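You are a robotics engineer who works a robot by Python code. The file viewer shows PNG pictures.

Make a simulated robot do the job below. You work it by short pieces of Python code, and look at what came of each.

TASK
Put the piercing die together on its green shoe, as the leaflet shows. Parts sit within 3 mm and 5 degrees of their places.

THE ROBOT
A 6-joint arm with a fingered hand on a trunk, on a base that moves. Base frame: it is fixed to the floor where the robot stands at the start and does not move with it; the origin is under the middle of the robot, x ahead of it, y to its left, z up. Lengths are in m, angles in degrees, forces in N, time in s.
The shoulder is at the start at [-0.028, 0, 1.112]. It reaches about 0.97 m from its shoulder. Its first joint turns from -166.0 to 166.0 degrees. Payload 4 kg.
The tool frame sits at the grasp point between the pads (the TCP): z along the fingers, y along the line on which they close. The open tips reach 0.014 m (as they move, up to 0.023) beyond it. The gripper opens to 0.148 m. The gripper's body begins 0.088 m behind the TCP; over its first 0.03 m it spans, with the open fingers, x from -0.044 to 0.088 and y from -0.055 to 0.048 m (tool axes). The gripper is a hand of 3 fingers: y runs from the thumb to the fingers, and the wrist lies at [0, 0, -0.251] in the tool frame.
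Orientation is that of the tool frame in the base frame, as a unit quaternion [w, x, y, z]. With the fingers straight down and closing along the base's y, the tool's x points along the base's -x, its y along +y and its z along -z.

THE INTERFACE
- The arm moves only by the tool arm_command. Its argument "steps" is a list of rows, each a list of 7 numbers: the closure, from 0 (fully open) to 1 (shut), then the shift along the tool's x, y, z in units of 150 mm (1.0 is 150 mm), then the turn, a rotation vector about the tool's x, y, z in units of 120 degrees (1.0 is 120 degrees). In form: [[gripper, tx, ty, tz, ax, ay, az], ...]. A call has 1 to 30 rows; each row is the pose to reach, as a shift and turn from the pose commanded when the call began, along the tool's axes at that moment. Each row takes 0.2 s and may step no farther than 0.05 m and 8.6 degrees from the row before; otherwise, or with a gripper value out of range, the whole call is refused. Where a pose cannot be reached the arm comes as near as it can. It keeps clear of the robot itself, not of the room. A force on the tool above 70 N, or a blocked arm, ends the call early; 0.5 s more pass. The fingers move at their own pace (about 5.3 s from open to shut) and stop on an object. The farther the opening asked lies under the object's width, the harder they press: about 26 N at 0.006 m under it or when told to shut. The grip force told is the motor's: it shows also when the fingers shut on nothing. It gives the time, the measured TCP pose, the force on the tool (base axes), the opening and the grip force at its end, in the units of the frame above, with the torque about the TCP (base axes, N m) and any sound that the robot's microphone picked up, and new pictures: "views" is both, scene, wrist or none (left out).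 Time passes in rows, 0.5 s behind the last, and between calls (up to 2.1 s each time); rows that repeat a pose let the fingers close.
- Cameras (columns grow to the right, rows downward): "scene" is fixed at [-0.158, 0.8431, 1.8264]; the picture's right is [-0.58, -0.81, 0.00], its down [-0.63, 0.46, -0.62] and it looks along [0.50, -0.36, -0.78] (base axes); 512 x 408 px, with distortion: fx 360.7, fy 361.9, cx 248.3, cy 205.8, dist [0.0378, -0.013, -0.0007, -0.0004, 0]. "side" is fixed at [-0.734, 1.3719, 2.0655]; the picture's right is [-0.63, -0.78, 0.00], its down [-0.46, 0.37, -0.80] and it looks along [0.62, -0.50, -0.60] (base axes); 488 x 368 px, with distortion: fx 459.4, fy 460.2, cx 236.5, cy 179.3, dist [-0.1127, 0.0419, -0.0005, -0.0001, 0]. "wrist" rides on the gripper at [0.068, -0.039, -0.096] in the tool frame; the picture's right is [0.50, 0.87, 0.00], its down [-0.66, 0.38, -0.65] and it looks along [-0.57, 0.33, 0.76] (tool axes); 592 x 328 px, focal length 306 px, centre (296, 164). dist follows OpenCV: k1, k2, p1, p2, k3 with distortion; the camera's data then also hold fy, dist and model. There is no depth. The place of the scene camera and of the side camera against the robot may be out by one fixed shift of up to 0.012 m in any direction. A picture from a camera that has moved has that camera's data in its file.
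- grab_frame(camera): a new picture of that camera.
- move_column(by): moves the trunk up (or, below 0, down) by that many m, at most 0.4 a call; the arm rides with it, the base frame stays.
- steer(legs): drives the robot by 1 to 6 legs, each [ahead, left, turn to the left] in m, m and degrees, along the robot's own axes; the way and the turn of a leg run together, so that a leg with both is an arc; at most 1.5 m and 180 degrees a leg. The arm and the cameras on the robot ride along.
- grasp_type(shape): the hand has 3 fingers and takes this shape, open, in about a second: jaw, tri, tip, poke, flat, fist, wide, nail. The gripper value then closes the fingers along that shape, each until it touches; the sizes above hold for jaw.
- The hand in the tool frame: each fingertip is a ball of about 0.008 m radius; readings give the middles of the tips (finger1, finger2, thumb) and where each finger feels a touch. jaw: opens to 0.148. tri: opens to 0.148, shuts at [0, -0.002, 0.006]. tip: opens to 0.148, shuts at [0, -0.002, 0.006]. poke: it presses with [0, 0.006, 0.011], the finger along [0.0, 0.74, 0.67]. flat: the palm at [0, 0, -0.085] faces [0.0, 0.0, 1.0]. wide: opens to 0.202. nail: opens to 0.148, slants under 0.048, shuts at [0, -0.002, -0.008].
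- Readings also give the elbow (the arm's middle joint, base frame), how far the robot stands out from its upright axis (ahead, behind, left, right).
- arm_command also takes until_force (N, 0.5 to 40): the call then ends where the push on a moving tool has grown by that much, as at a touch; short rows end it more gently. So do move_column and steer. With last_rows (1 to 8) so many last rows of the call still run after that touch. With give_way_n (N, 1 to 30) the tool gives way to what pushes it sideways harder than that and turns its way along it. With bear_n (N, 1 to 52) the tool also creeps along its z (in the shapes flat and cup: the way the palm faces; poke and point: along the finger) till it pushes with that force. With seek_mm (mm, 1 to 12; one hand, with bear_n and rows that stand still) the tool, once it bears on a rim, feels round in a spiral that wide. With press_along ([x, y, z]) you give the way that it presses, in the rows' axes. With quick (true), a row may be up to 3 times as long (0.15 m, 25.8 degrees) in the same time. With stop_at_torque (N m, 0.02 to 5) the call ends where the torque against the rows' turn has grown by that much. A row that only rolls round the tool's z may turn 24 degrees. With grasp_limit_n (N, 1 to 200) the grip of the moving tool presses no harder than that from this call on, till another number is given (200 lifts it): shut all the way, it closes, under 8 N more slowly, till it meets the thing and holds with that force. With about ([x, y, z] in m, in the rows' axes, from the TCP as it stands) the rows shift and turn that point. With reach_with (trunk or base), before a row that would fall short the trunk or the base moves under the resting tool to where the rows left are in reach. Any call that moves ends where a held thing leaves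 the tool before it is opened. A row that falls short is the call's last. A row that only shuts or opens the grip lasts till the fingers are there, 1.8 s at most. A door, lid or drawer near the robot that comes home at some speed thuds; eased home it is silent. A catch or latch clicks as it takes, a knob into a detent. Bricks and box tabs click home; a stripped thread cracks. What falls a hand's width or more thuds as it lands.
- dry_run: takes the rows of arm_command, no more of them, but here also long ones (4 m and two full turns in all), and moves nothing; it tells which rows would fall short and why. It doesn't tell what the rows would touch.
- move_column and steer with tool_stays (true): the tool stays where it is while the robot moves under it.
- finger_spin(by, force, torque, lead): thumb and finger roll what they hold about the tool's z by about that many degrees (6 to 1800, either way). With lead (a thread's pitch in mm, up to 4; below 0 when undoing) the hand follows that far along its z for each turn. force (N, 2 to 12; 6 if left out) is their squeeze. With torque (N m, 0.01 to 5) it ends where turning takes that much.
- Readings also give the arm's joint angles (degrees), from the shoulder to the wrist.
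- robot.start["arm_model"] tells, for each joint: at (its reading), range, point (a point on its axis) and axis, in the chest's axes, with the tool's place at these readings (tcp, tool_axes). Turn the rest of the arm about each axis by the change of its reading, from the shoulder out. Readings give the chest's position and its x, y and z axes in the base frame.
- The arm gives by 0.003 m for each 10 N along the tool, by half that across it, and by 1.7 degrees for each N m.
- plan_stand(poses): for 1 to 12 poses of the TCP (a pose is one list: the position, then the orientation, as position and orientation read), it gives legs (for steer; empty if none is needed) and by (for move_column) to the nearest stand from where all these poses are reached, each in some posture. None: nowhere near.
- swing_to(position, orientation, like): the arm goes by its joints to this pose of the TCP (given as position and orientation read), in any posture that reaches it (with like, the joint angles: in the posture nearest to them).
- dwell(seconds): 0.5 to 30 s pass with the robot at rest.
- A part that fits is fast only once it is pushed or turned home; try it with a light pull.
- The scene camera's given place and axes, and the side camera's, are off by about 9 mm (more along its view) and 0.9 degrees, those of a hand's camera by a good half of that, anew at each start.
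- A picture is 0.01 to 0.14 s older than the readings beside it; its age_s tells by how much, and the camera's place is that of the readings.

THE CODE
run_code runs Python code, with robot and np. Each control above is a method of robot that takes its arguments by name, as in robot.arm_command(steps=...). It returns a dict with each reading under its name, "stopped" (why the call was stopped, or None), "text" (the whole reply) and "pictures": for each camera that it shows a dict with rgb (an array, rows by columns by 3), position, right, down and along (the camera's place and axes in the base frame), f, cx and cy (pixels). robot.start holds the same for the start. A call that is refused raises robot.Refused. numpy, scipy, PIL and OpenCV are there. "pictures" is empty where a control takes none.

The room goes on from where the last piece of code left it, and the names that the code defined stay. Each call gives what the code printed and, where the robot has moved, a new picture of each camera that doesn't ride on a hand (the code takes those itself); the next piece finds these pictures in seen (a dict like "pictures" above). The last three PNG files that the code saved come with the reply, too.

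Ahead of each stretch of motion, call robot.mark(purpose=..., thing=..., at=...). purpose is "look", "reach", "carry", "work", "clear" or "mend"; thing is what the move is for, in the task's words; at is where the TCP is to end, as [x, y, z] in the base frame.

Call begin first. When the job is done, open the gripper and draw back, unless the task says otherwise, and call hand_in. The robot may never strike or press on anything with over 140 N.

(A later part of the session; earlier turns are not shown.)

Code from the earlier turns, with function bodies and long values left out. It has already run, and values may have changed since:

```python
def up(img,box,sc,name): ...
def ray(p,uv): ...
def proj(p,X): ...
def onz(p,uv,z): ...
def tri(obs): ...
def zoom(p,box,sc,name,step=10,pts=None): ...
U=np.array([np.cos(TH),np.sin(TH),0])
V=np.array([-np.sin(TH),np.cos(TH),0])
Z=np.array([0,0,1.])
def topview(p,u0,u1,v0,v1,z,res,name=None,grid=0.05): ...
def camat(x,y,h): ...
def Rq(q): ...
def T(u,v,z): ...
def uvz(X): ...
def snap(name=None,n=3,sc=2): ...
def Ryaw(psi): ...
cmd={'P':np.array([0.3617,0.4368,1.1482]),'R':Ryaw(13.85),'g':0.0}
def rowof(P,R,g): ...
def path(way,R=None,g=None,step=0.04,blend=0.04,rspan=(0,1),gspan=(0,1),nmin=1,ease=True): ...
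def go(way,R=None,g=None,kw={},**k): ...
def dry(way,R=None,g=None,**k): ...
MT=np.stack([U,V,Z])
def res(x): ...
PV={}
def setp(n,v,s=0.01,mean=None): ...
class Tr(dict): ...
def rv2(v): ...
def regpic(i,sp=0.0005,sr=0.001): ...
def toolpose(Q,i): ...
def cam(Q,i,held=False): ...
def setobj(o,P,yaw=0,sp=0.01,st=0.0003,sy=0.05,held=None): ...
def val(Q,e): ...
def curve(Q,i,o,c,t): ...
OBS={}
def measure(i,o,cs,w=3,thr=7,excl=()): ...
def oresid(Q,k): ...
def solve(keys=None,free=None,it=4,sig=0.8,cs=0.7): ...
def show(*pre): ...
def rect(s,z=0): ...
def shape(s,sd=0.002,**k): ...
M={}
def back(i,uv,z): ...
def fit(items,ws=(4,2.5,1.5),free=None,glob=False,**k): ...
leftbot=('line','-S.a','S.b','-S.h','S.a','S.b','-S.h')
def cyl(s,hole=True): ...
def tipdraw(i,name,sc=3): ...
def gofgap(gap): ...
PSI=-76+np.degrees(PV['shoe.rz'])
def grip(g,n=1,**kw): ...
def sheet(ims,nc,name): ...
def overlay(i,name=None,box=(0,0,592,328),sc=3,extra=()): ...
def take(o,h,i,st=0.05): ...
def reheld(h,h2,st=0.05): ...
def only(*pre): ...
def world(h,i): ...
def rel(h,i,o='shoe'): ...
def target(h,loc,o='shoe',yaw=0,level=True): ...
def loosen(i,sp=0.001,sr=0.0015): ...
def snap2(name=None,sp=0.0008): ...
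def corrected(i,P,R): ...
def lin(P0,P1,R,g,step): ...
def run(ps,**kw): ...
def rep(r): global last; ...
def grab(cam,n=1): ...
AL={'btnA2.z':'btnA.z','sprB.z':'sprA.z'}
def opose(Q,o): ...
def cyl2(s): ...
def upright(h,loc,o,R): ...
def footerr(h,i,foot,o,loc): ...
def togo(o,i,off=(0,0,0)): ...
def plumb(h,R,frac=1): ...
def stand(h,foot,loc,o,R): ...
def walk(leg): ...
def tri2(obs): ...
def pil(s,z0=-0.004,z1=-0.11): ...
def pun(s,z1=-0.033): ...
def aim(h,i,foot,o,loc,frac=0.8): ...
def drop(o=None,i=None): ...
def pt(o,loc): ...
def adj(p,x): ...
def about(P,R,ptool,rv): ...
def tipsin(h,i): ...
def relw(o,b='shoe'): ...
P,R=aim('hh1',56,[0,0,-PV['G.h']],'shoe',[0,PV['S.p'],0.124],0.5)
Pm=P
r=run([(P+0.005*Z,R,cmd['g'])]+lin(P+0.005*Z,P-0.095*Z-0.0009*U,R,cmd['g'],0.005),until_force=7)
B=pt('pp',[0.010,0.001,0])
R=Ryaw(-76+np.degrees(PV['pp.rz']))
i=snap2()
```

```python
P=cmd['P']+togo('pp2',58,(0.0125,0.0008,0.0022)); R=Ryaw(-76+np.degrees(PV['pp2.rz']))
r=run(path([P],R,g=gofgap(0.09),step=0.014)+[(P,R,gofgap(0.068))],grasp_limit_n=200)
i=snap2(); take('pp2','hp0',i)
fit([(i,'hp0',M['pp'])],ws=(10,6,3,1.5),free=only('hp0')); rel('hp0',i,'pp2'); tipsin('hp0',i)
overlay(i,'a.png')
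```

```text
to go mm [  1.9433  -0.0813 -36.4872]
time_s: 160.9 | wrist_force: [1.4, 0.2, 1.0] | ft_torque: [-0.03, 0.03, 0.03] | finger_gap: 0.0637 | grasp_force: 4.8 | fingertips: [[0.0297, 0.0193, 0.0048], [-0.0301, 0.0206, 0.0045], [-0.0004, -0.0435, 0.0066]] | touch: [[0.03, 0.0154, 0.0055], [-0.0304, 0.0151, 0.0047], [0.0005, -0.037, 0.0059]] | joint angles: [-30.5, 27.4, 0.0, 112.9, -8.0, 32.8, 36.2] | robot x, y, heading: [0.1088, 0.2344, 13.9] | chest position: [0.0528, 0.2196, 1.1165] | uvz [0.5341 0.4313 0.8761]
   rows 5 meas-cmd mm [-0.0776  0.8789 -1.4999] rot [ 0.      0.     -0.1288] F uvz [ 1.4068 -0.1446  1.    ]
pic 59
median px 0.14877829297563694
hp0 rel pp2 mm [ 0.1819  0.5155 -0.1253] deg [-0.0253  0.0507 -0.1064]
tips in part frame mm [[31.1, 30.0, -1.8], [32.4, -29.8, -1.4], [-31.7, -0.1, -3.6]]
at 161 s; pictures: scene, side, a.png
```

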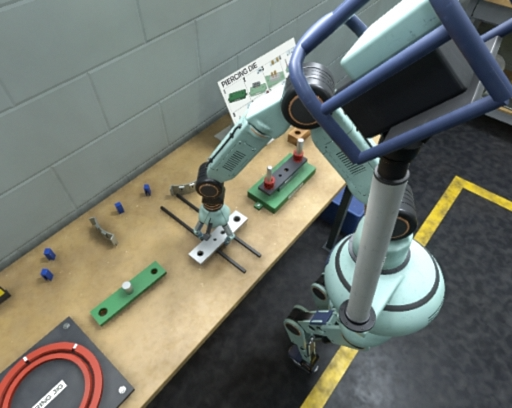

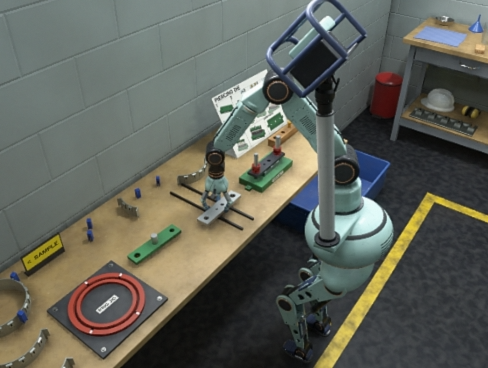

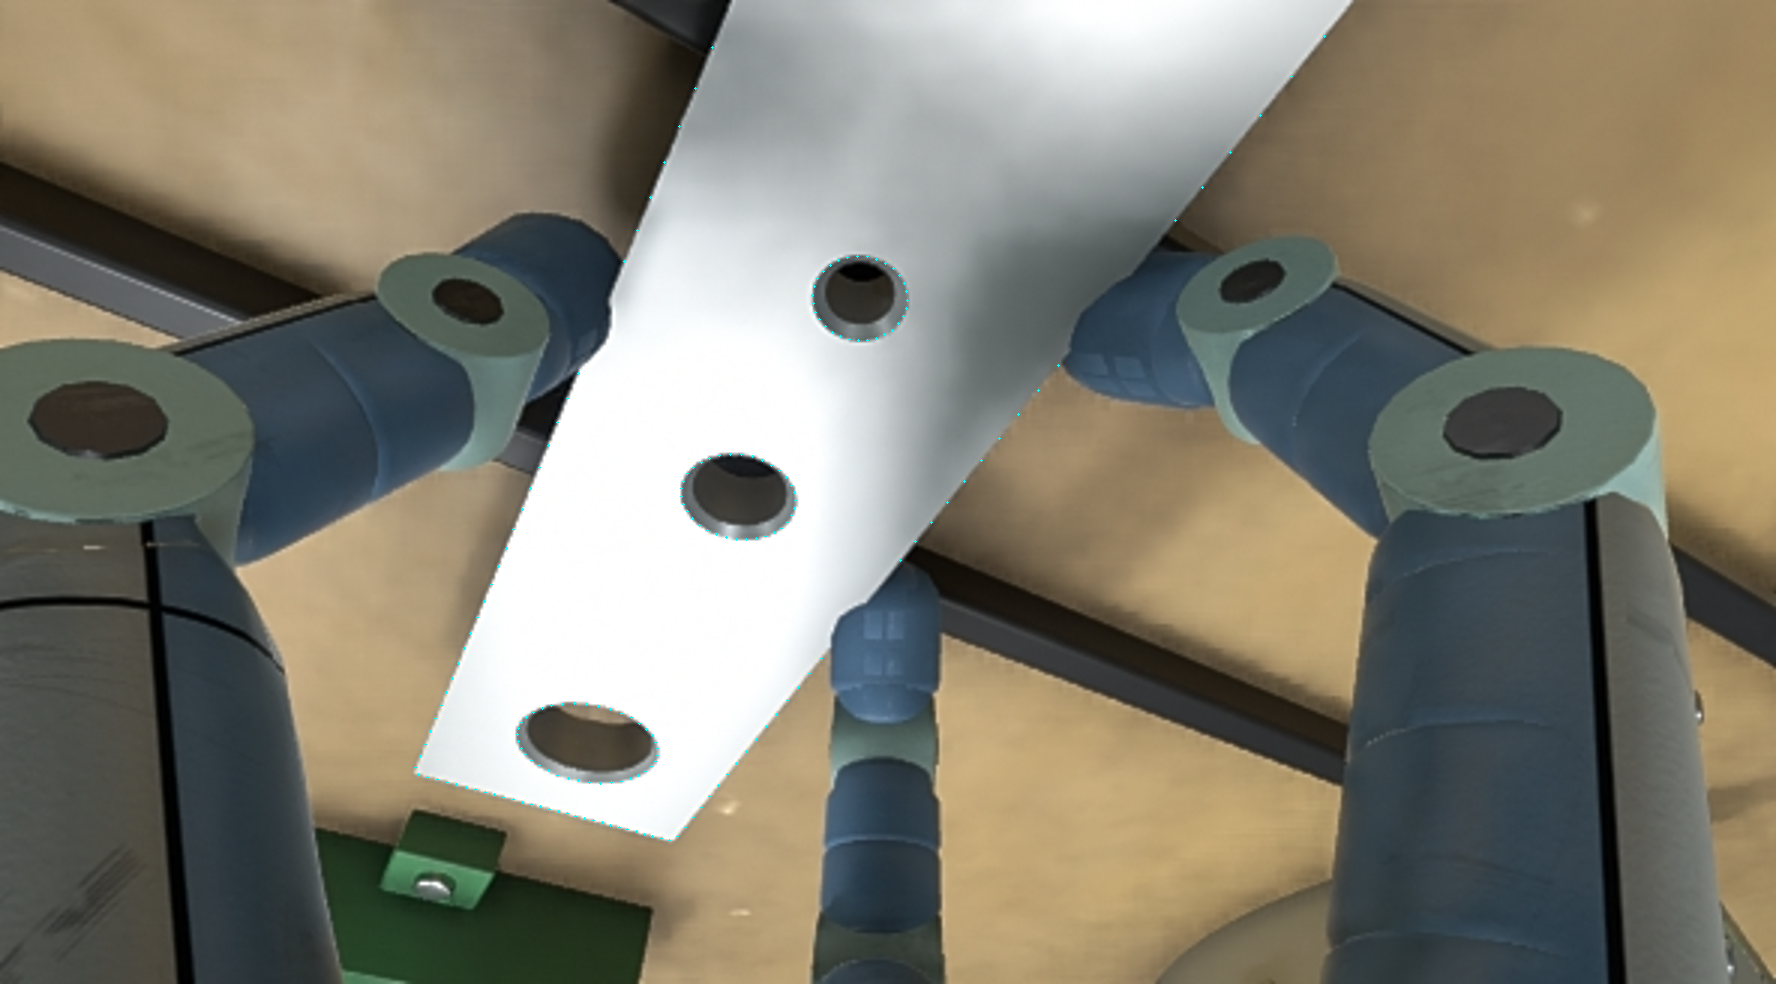

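```python
th=[0,-0.0435,0.006]; g=cmd['g']
P1=cmd['P']-0.008*Z; P2,R2=about(P1,cmd['R'],th,[2.0,0,0])
r=run(lin(cmd['P'],P1,cmd['R'],g,0.003)+[(P2,R2,g)]+[(P2,R2,gofgap(0.049))]*2)
i=snap2(); take('pp2','hp1',i)
fit([(i,'hp1',M['pp'])],ws=(10,6,3,1.5),free=only('hp1')); rel('hp1',i,'pp2'); tipsin('hp1',i)
overlay(i,'a.png')
```

```text
time_s: 162.8 | wrist_force: [2.0, 0.5, 9.8] | mean force: [1.01, 0.47, 9.14] | ft_torque: [-0.03, 0.26, -0.04] | finger_gap: 0.058 | grasp_force: 25.8 | fingertips: [[0.017, 0.0188, 0.0021], [-0.0168, 0.0188, 0.0018], [-0.0006, -0.0417, 0.0048]] | touch: [[0.0172, 0.014, 0.0017], [-0.0176, 0.0141, 0.002], [0.0003, -0.0374, 0.0046]] | joint angles: [-29.8, 29.1, 0.0, 110.9, -5.2, 35.0, 33.1] | robot x, y, heading: [0.1088, 0.2344, 13.9] | chest position: [0.0529, 0.2199, 1.1174] | uvz [0.5355 0.4324 0.8714]
   rows 6 meas-cmd mm [1.1455 1.9691 3.3219] rot [-0.0331  0.2917  0.1231] F uvz [2.0616 0.0013 9.8   ]
pic 60
median px 0.14580447428542484
hp1 rel pp2 mm [0.8082 0.5719 0.0551] deg [-0.1141  0.0072 -0.0084]
tips in part frame mm [[31.2, 18.0, -5.3], [31.2, -15.8, -5.1], [-29.3, 0.3, -5.7]]
at 163 s; pictures: scene, side, a.png
```

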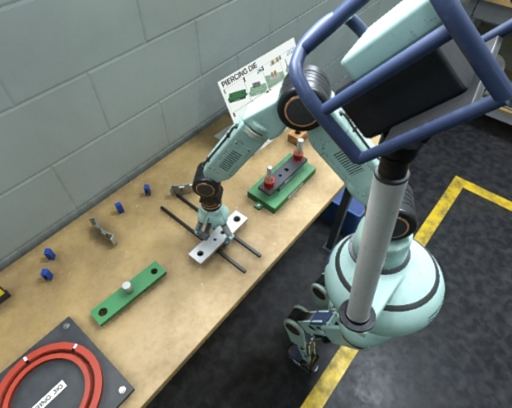

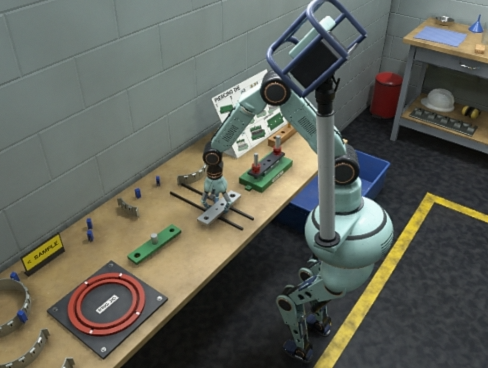

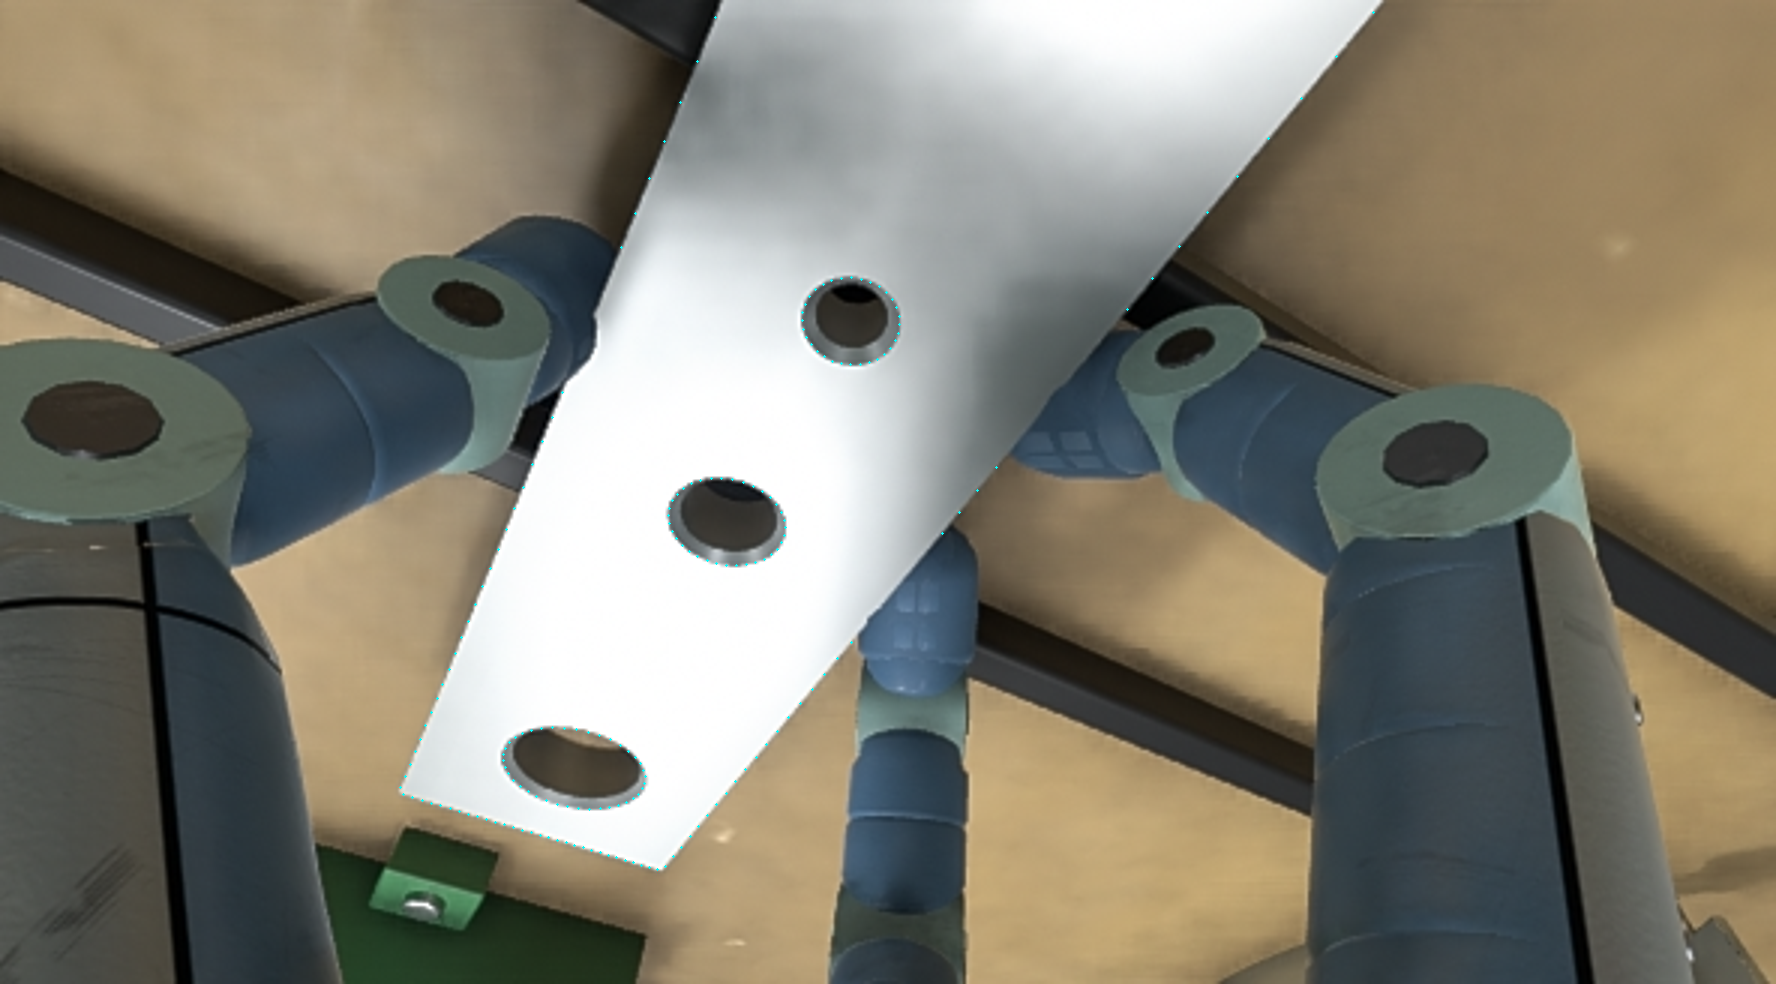

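```python
P,R=target('hp1',[0,0,0.124+0.014])
robot.mark(purpose='carry',thing='punch plate',at=list(P-0.059*Z))
r=go([cmd['P']+0.035*Z],step=0.012)
i=snap2(); reheld('hp1','hp2')
fit([(i,'hp2',M['pp'])],ws=(10,8,4,2,1.5),free=only('hp2')); show('hp2'); rel('hp2',i); tipsin('hp2',i)
overlay(i,'a.png')
```

```text
time_s: 164.1 | wrist_force: [0.5, -0.1, -11.5] | ft_torque: [0.03, -0.19, 0.01] | finger_gap: 0.0584 | grasp_force: 25.8 | fingertips: [[0.0178, 0.0161, 0.003], [-0.0184, 0.0159, 0.0013], [0.0001, -0.0452, 0.0059]] | touch: [[0.0181, 0.0103, 0.0037], [-0.0193, 0.0107, 0.0025], [-0.0006, -0.041, 0.006]] | joint angles: [-30.2, 25.0, 0.0, 111.3, -5.5, 38.2, 33.6] | robot x, y, heading: [0.1088, 0.2344, 13.9] | chest position: [0.0534, 0.2202, 1.117] | uvz [0.5355 0.4301 0.9035]
   rows 4 meas-cmd mm [ 1.0984 -0.2865  0.4219] rot [-0.1126 -0.353  -0.1268] F uvz [  0.461  -0.218 -11.5  ]
pic 61
median px 0.14402670281776422
hp2 x=-1.0(0.1) y=-15.7(0.1) z=0.0(0.2) rx=-12.2(1.3) ry=-24.8(4.7) rz=-2.7(0.8)
hp2 rel shoe mm [  7.3208 319.401   23.4506] deg [-0.911  -2.0393  0.1799]
tips in part frame mm [[31.4, 19.0, -4.7], [31.5, -17.3, -3.6], [-29.8, 1.0, -3.9]]
at 164 s; pictures: scene, side, a.png
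```

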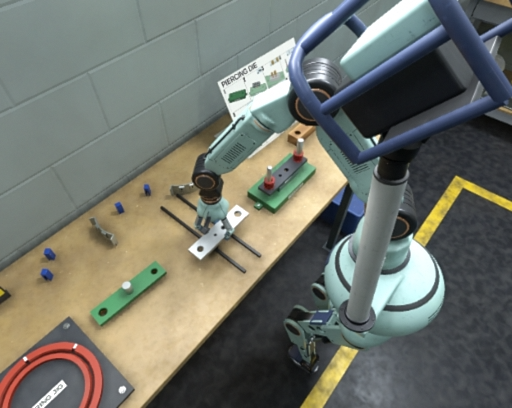

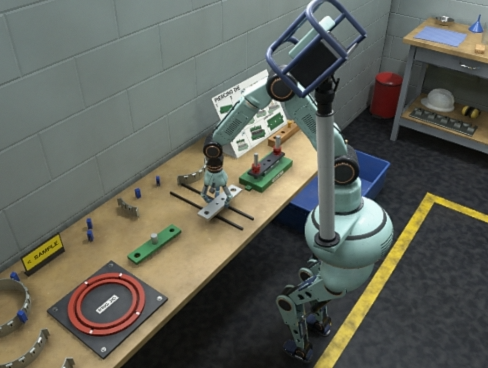

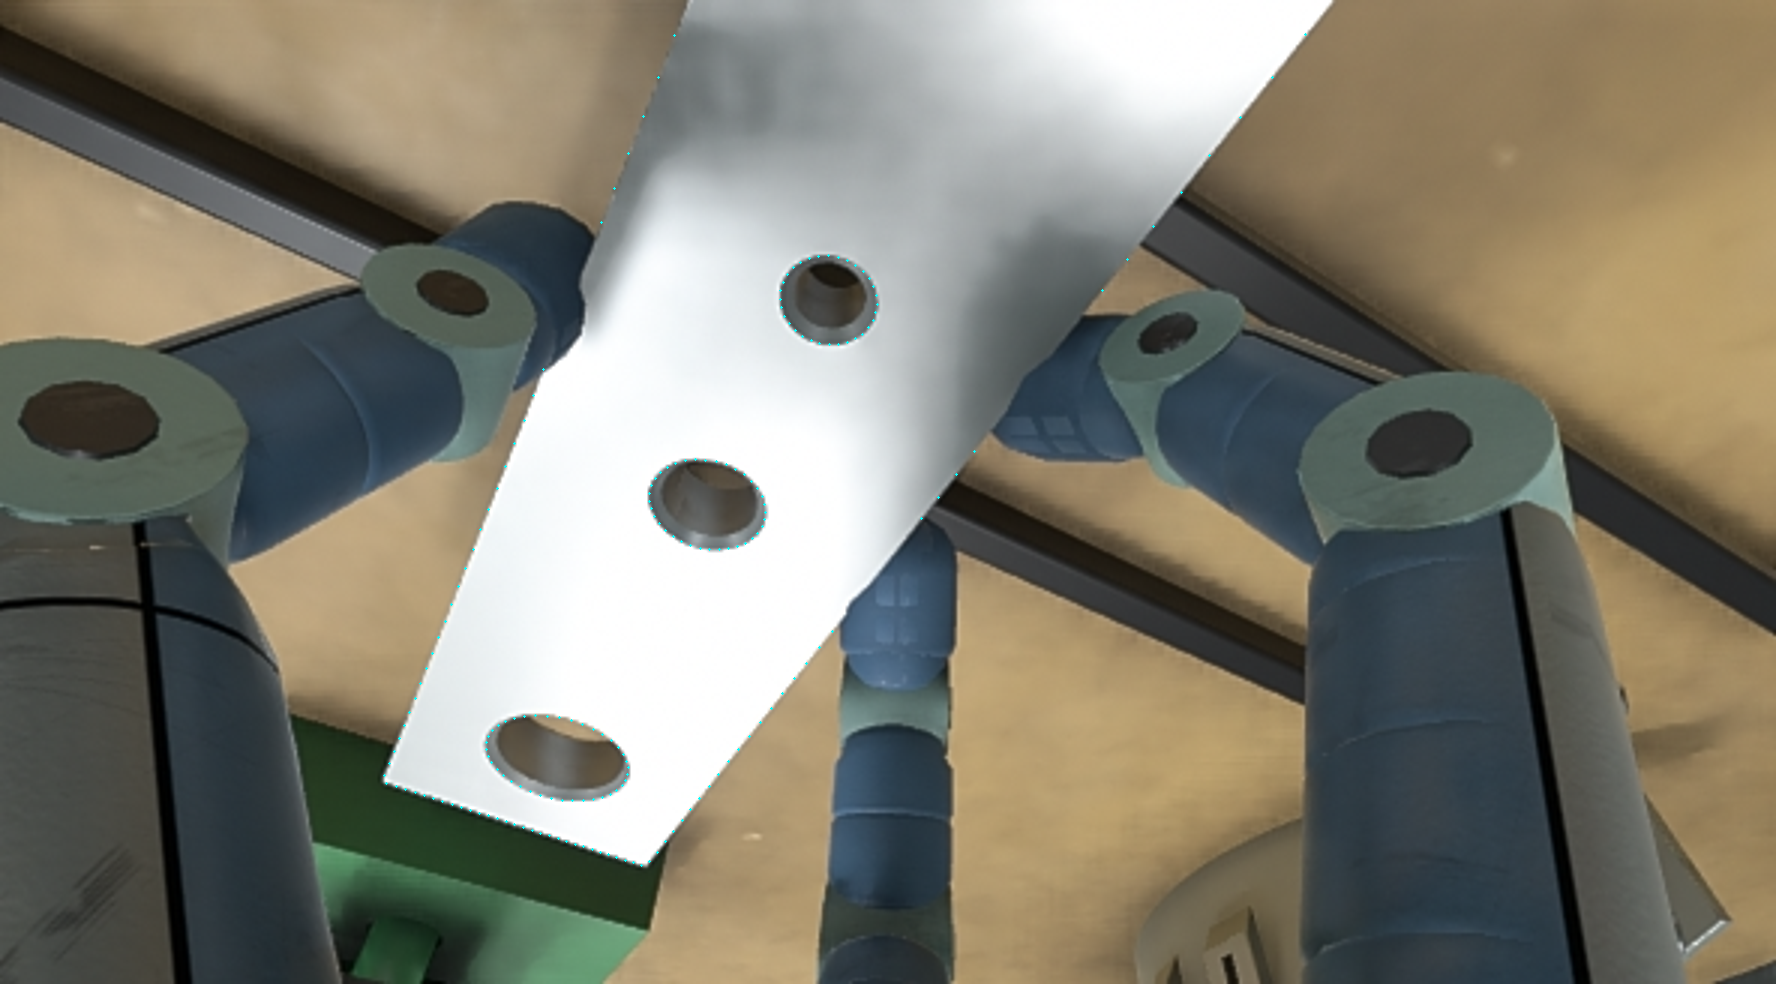

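```python
P,R=target('hp2',[0,0,0.124+0.014]); _,R=corrected(61,P,R); P=P+T(0.0003,0,0)
r=go([T(0.53,0.39,1.045),P+0.03*Z+0.012*V,P+0.009*Z],R,step=0.032,blend=0.045,rspan=(0.02,0.6))
i=snap2(); reheld('hp2','hp3')
fit([(i,'hp3',M['pp'])],ws=(6,4,2,1.5),free=only('hp3')); show('hp3'); rel('hp3',i); tipsin('hp3',i)
overlay(i,'a.png',extra=[('shoe',rect('S')),('pB',pil('Q',-0.006,-0.05)),('pun1',pun('E')[:1]),('pun2',pun('D')[:1])])
```

```text
time_s: 168.1 | wrist_force: [0.6, 0.2, -11.8] | ft_torque: [0.06, -0.16, 0.03] | finger_gap: 0.059 | grasp_force: 26.6 | fingertips: [[0.0178, 0.0161, 0.003], [-0.0184, 0.0152, 0.0023], [-0.0008, -0.0457, 0.0059]] | touch: [[0.0181, 0.0118, 0.0023], [-0.0178, 0.01, 0.0034], [-0.0003, -0.0408, 0.006]] | joint angles: [13.6, 6.3, 0.0, 114.9, 2.3, 54.8, -15.5] | robot x, y, heading: [0.1088, 0.2344, 13.9] | chest position: [0.0536, 0.2197, 1.117] | uvz [0.5289 0.1119 1.0246]
   rows 18 meas-cmd mm [-0.2235  1.1379 -1.4823] rot [-0.0219 -0.1442 -0.0354] F uvz [  0.6306   0.0489 -11.8   ]
pic 62
median px 0.1598243472475904
hp3 x=-1.1(0.1) y=-16.3(0.1) z=0.2(0.2) rx=3.2(1.3) ry=-0.9(4.8) rz=-2.8(0.8)
hp3 rel shoe mm [ -0.4634  -0.6095 146.9898] deg [ 0.3241  0.1528 -0.1597]
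tips in part frame mm [[32.0, 19.2, -4.7], [31.4, -17.0, -4.4], [-29.7, 0.2, -3.8]]
at 168 s; pictures: scene, side, a.png
```

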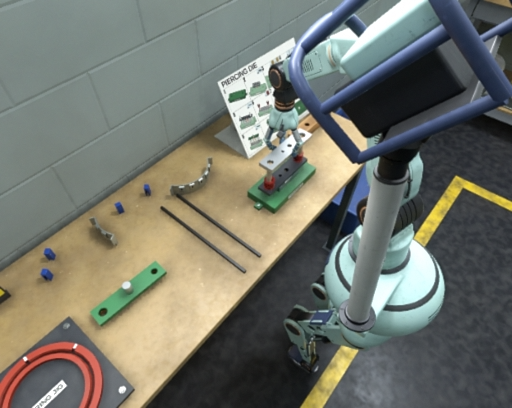

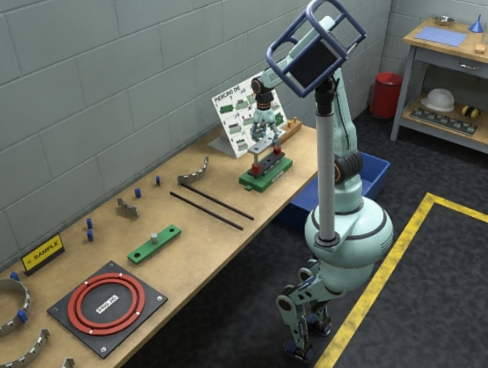

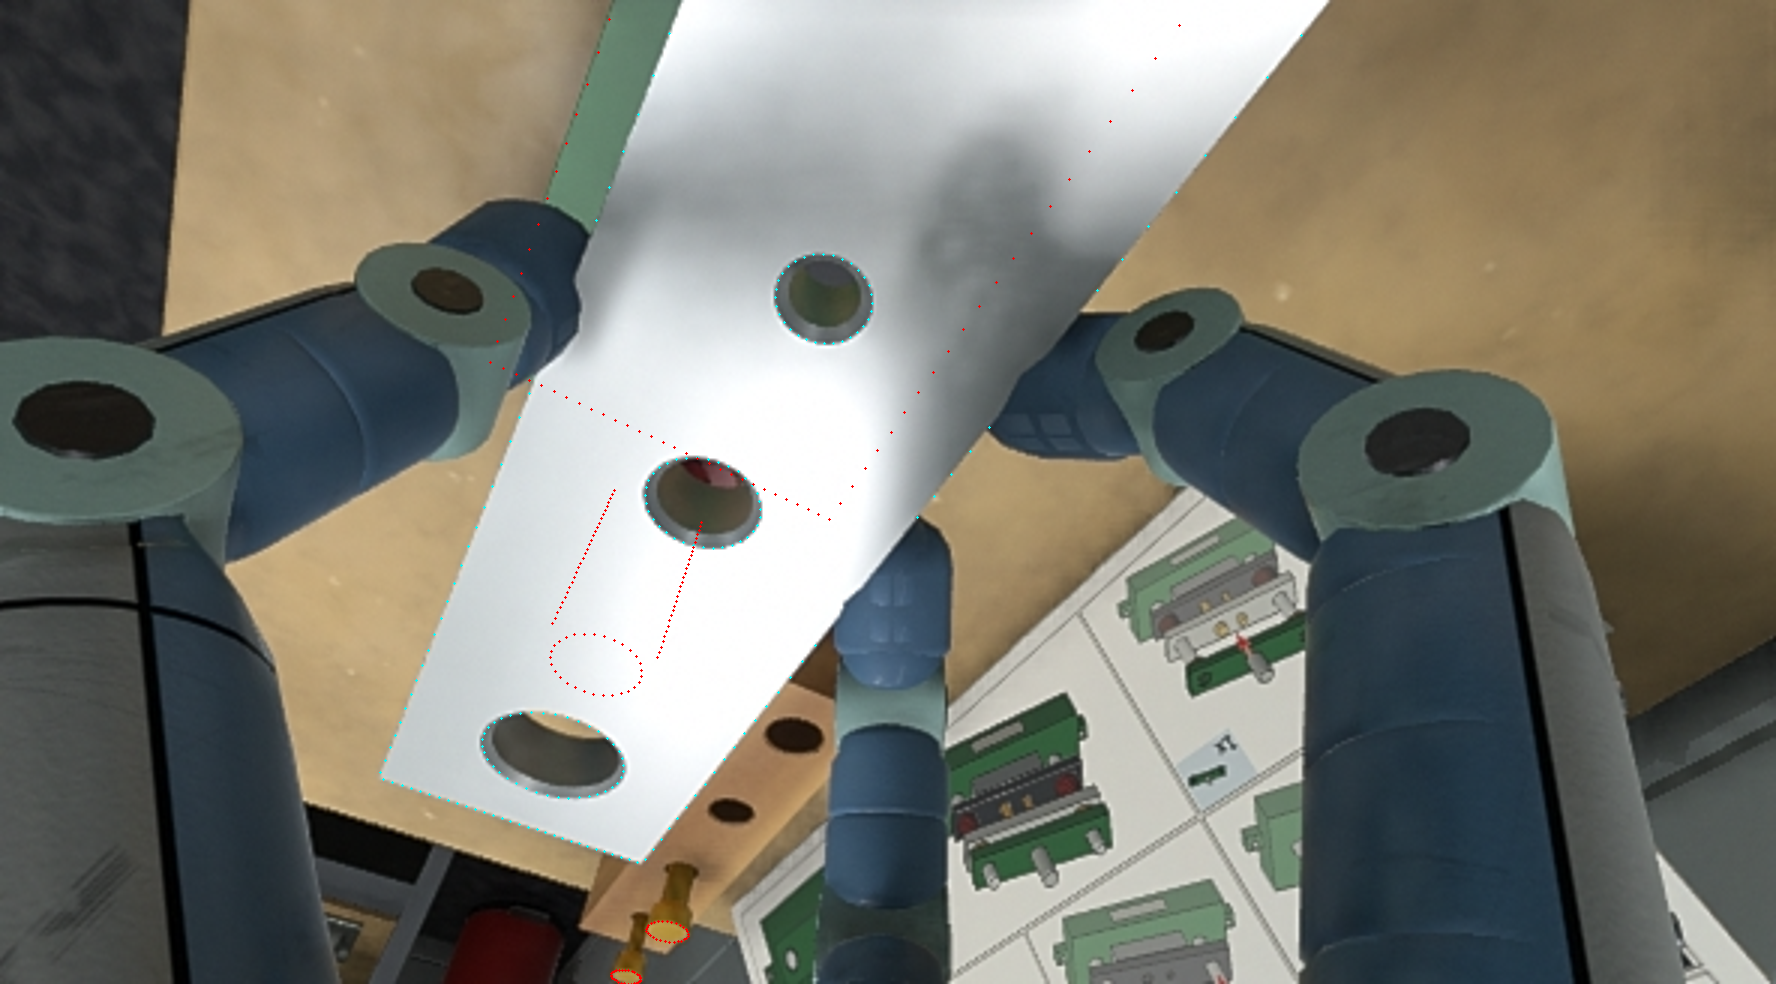

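```python
fit([(62,'shoe',[rect('S')[1]])],ws=(3,1.5),free=only('c62'),excl=[(0,66,592,328)]); rel('hp3',62)
P,R=corrected(62,*target('hp3',[0,-0.0002,0.124+0.014])); Pm=P; print(uvz(P-cmd['P']))
r=run([(P+0.004*Z,R,cmd['g'])]+lin(P+0.004*Z,P-0.067*Z-0.0005*U,R,cmd['g'],0.005),until_force=13)
print('depth',Pm[2]-r['position'][2])
i=snap2(); reheld('hp3','hp4')
fit([(i,'hp4',[c for c in M['pp'] if c[-1]!='P.rB'])],ws=(5,3,2,1.5),free=only('hp4'))
fit([(i,'shoe',rect('S'))],ws=(3,2,1.5),free=only(f'c{i}'),excl=[(0,70,592,328)]); rel('hp4',i)
overlay(i,'a.png')
```

```text
median px 0.5078866919785834
hp3 rel shoe mm [ -0.1393  -0.61   146.9263] deg [ 0.3245  0.1449 -0.1576]
[ 0.0001  0.0004 -0.0089]
time_s: 171.9 | wrist_force: [1.6, -0.4, -5.8] | ft_torque: [0.04, -0.22, -0.05] | finger_gap: 0.0595 | grasp_force: 25.9 | fingertips: [[0.0178, 0.0152, 0.003], [-0.0184, 0.0152, 0.0023], [-0.0008, -0.0457, 0.0059]] | touch: [[0.018, 0.0106, 0.0028], [-0.0176, 0.0101, 0.0028], [-0.0002, -0.0419, 0.0062]] | joint angles: [13.0, 13.0, 0.0, 118.7, 2.0, 44.2, -14.9] | robot x, y, heading: [0.1088, 0.2344, 13.9] | chest position: [0.0532, 0.2198, 1.117] | stopped in row 16: the force on the tool changed by as much as was asked; the commanded pose now lies on the row's line, as far along as the tool got | uvz [0.5287 0.1109 0.9579]
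   rows 16 meas-cmd mm [-0.0599 -0.3057  0.0004] rot [-0.1835  0.0561 -0.2664] F uvz [ 1.4557 -0.7752 -5.8   ]
depth 0.059290082086210116
pic 63
median px 0.12213287732309465
median px 0.1823453339323807
hp4 rel shoe mm [ 0.8095 -0.49   81.6647] deg [-0.1165  0.6171  0.0672]
at 172 s; pictures: scene, side, a.png
```

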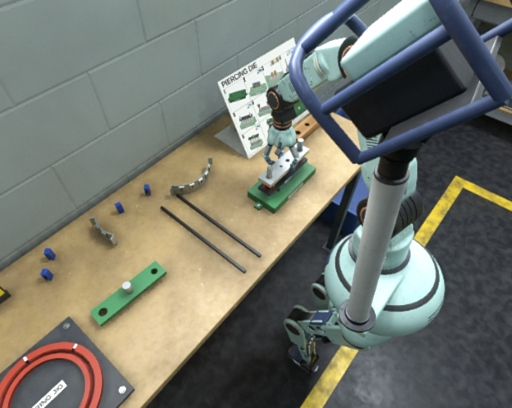

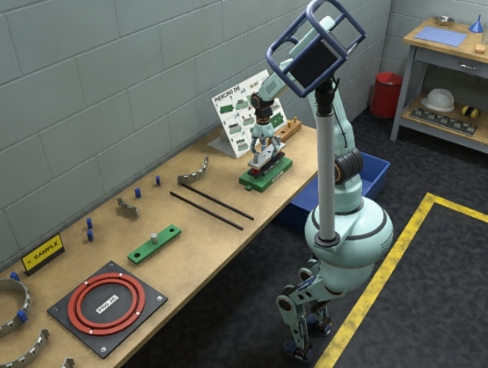

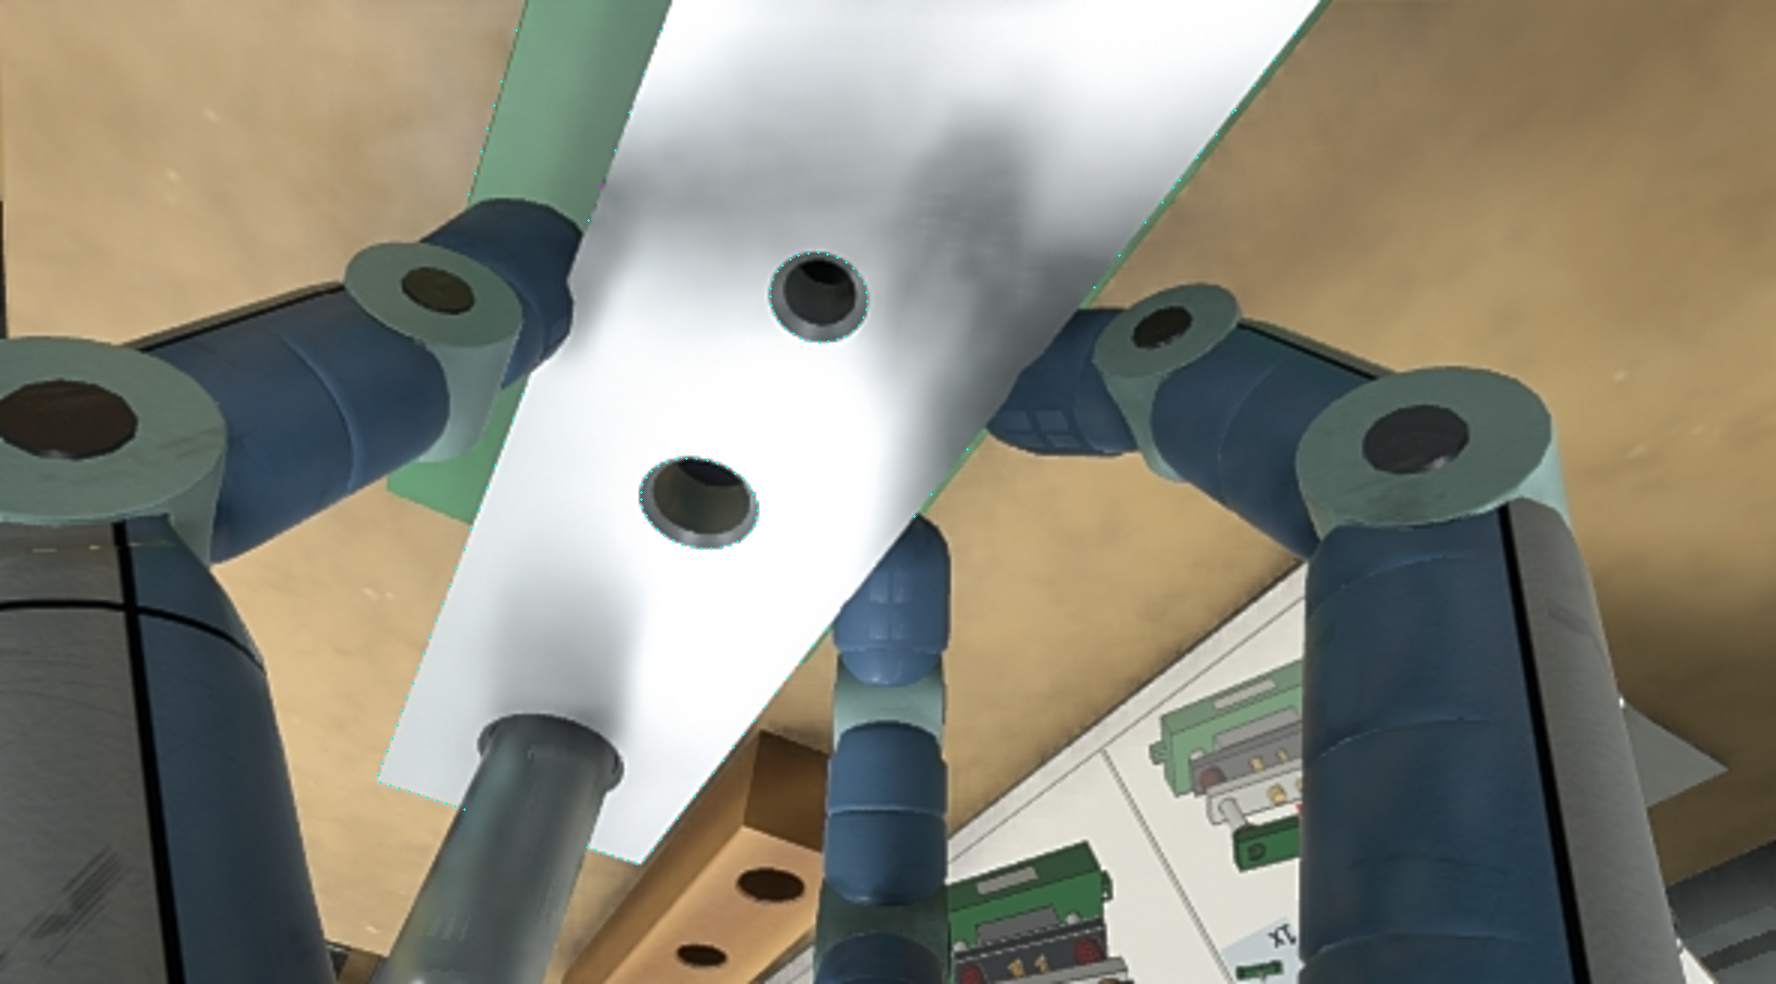

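```python
robot.mark(purpose='clear',thing='punch plate',at=list(cmd['P']+0.08*Z))
r=grip(gofgap(0.088))
i=snap2(); setobj('pp3',MT@pt('shoe',[0.0,0,0.0795]),np.degrees(PV['shoe.rz']),st=0.01)
fit([(i,'shoe',[rect('S')[1],rect('S')[3]])],ws=(3,2,1.5),free=only(f'c{i}'),excl=[(0,56,592,160),(155,160,592,328)])
fit([(i,'pp3',[c for c in M['pp'] if c[-1]!='P.rB'])],ws=(6,4,3,2,1.5),free=only('pp3')); relw('pp3'); overlay(i,'b.png')
fit([(j,'pun1',pun('E',-0.03)) for j in(28,)]+[(j,'pun2',pun('D',-0.03)) for j in(23,28)],ws=(2,1.5),free=only('pun1','pun2','E','D'),glob=True); show('pun1','pun2','E','D')
B=pt('pun1',[0,0,0]); R=Ryaw(PSI)
robot.mark(purpose='reach',thing='thick punch',at=list(B))
go([cmd['P']+0.10*Z,T(0.575,-0.06,1.055),B+0.085*Z,B+0.03*Z],R,gofgap(0.040),step=0.042,blend=0.03,rspan=(0.15,0.8),gspan=(0.12,0.85))
i=snap2()
fit([(i,'pun1',pun('E',-0.03))],ws=(5,3,1.5),free=only(f'c{i}')); togo('pun1',i); show(f'c{i}')
overlay(i,'a.png',extra=[('pun1',[('near',0,0,'-E.h','E.r')])])
```

```text
time_s: 174.2 | wrist_force: [-0.3, -0.9, -0.1] | mean force: [0.01, 0.15, -2.11] | ft_torque: [-0.01, 0.01, -0.01] | finger_gap: 0.0869 | grasp_force: 0.0 | fingertips: [[0.0437, 0.0257, 0.0062], [-0.0446, 0.0263, 0.0061], [-0.0006, -0.0528, 0.006]] | joint angles: [13.0, 13.0, 0.0, 118.6, 2.0, 44.2, -14.9] | robot x, y, heading: [0.1088, 0.2344, 13.9] | chest position: [0.0529, 0.2198, 1.117] | uvz [0.5287 0.1109 0.9581]
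   rows 1 meas-cmd mm [-0.0599 -0.3057  0.2004] rot [-0.1835  0.0561 -0.2664] F uvz [-0.5088 -0.8007 -0.1   ]
pic 64
median px 0.0881379298409544
median px 0.13229206320886489
pp3 rel shoe [ 0.2275 -0.3193 79.7025] [-0.1477 -0.0031  0.0623]
median px 0.1306350115408079
pun1 x=613.8(0.1) y=-244.7(0.2) z=918.6(0.3) rx=1.2(8.1) ry=-1.3(6.8) rz=0.0(50.0)
pun2 x=613.9(0.2) y=-299.9(0.3) z=918.5(0.3) rx=0.5(9.2) ry=2.0(7.0) rz=-0.0(50.0)
E r=9.6(0.1) rt=9.6(0.1) h=10.0(0.0) rs=7.8(0.2) L=60.0(0.0)
D r=7.5(0.2) rt=7.3(0.2) h=10.0(0.0) rs=4.1(0.1)
time_s: 177.7 | wrist_force: [-0.6, -0.1, 0.4] | ft_torque: [-0.01, 0.0, 0.02] | finger_gap: 0.0375 | grasp_force: 0.1 | fingertips: [[0.024, 0.0134, 0.0058], [-0.0238, 0.0146, 0.0061], [0.001, -0.0261, 0.0062]] | joint angles: [43.8, 47.4, 0.0, 60.6, 6.3, 66.3, -46.6] | robot x, y, heading: [0.1088, 0.2344, 13.9] | chest position: [0.0526, 0.221, 1.1166] | uvz [ 0.6128 -0.2449  0.9488]
   rows 16 meas-cmd mm [-0.9084 -0.1943  0.1877] rot [0.1095 0.2317 0.0962] F uvz [-0.6064  0.0481  0.4   ]
pic 65
median px 0.36466830194467637
to go mm [  0.0671   0.1247 -29.6795]
c65 x=-0.2(0.2) rx=-0.1(1.3) y=0.3(0.3) ry=-0.0(1.3) z=-0.2(0.5) rz=-0.0(1.3)
at 178 s; pictures: scene, side, b.png, a.png
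```

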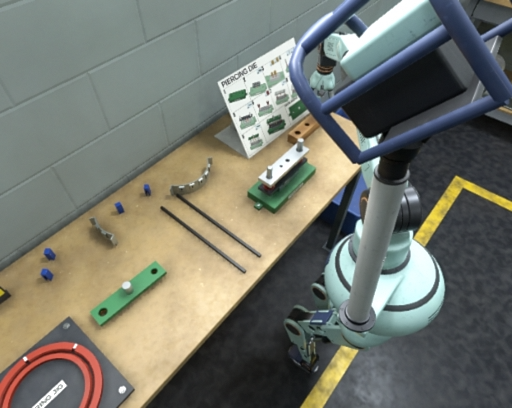

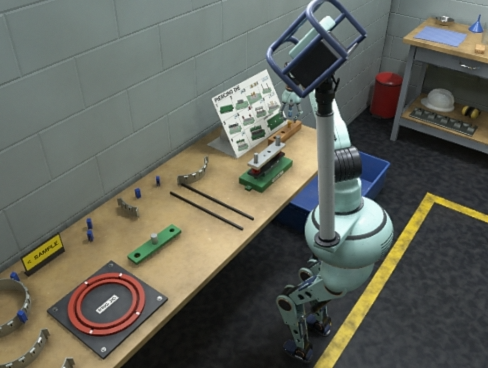

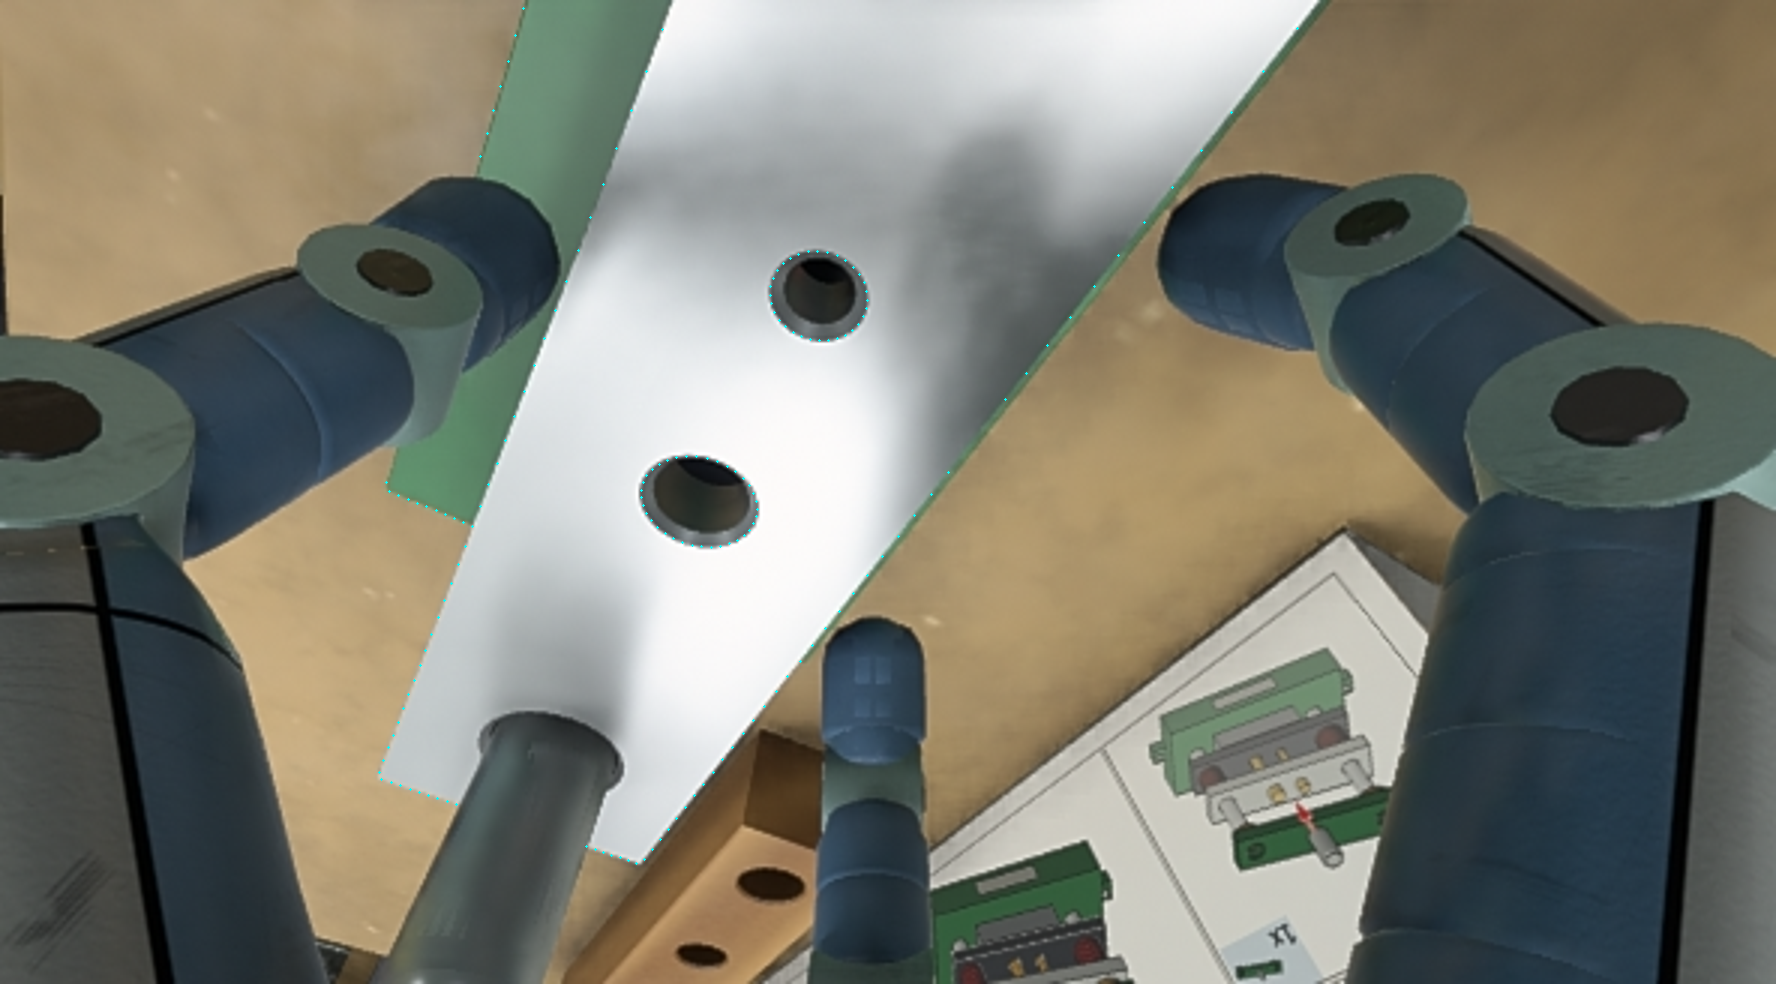

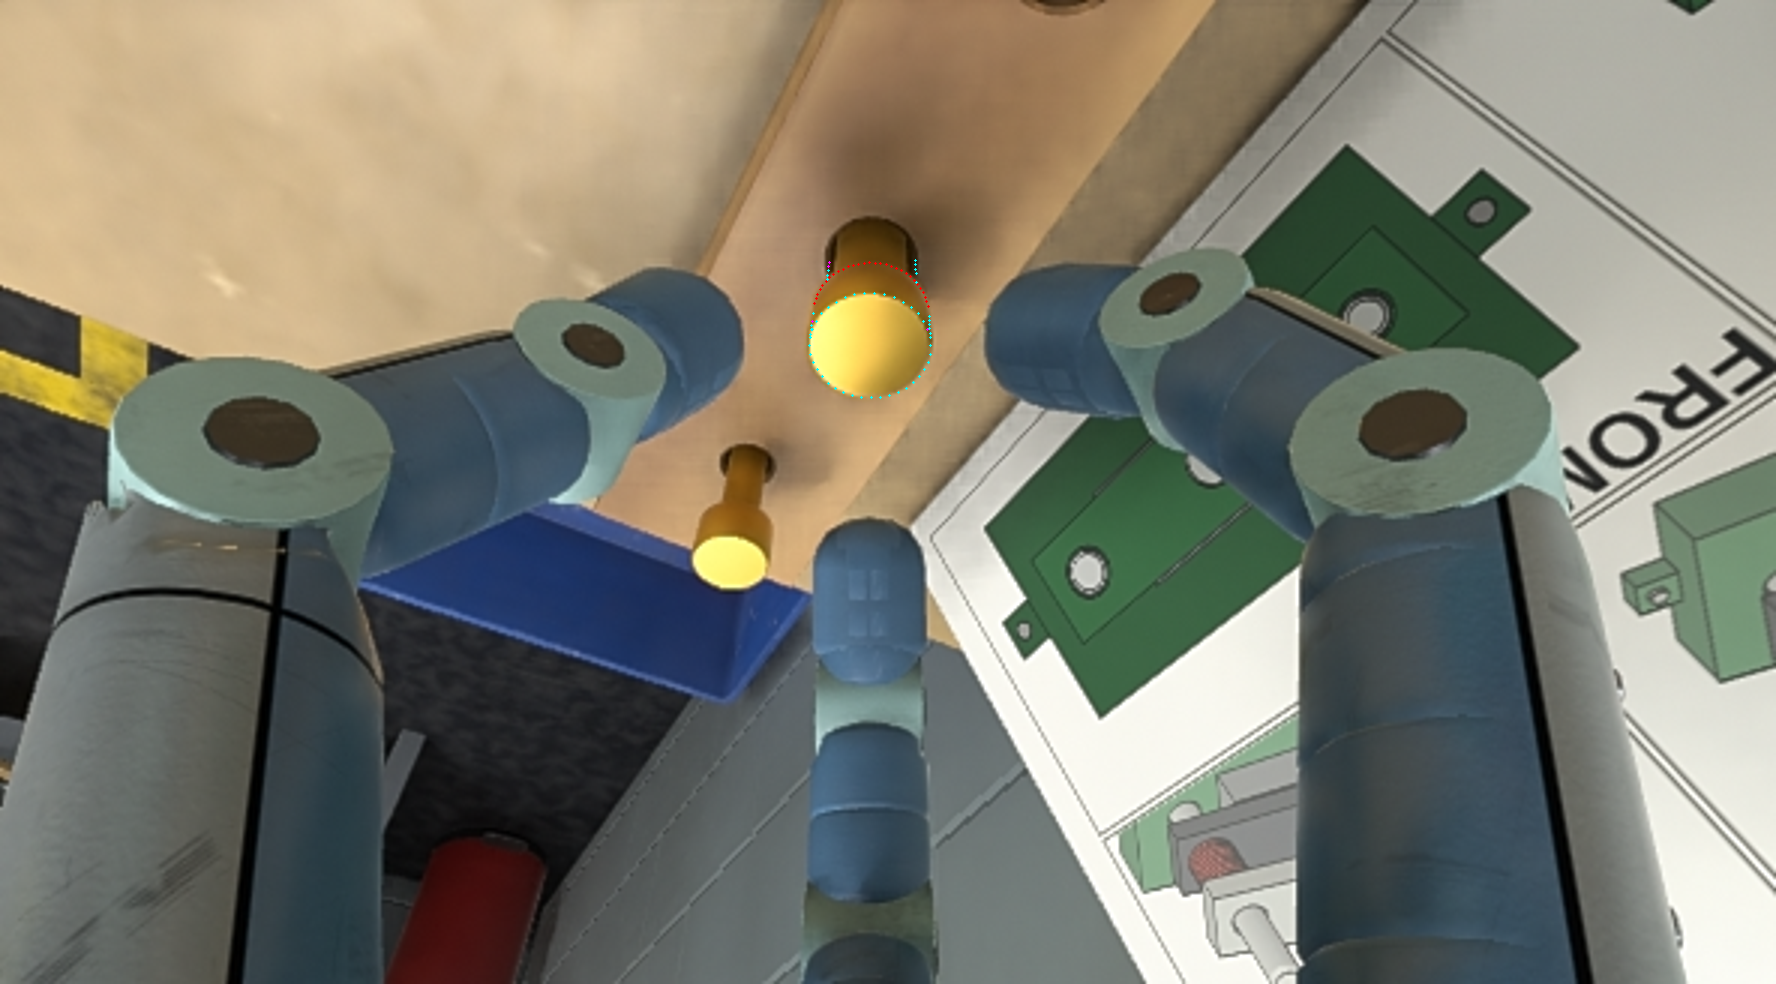

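```python
for k in list(OBS):
    if k[2][0]=='sil' and k[2][5]=='E.rs': del OBS[k]
shape('E',rs=6.3,L=69)
P=cmd['P']+togo('pun1',65,(0,0,0.0005))
r=run(path([P],g=gofgap(0.030),step=0.015,gspan=(0.3,1))+[(P,cmd['R'],gofgap(0.008))]*2,grasp_limit_n=14)
i=snap2(); take('pun1','he0',i)
fit([(i,'he0',pun('E',-0.03)[:1]+[('near',0,0,'-E.h','E.r')])],ws=(5,3,2,1.5),free=lambda n:n in('he0.x','he0.y','he0.z')); show('he0')
overlay(i,'a.png',(230,70,350,190),8,extra=[('he0',pun('E',-0.033)[3:])])
```

```text
to go mm [  0.0665   0.1241 -29.1795]
time_s: 179.5 | wrist_force: [-0.6, -0.5, 0.5] | mean force: [0.41, 0.32, -0.02] | ft_torque: [-0.01, 0.0, 0.01] | finger_gap: 0.0155 | grasp_force: 13.8 | fingertips: [[0.0137, 0.0084, 0.0052], [-0.0125, 0.0082, 0.005], [0.0001, -0.015, 0.0057]] | touch: [[0.0089, 0.0051, 0.0042], [-0.0082, 0.0052, 0.0057], [0.0015, -0.01, 0.0058]] | joint angles: [43.5, 49.1, 0.0, 62.1, 6.4, 63.0, -46.7] | robot x, y, heading: [0.1088, 0.2344, 13.9] | chest position: [0.0525, 0.2211, 1.1166] | uvz [ 0.6131 -0.2428  0.9189]
   rows 4 meas-cmd mm [-0.758   1.7917 -0.5328] rot [0.0901 0.0708 0.0962] F uvz [-0.7031 -0.34    0.5   ]
pic 66
median px 0.16567228218973198
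he0 x=1.2(0.6) y=-0.6(0.3) z=0.8(0.9) rx=0.0(0.0) ry=0.0(0.0) rz=0.0(0.0)
at 180 s; pictures: scene, side, a.png
```

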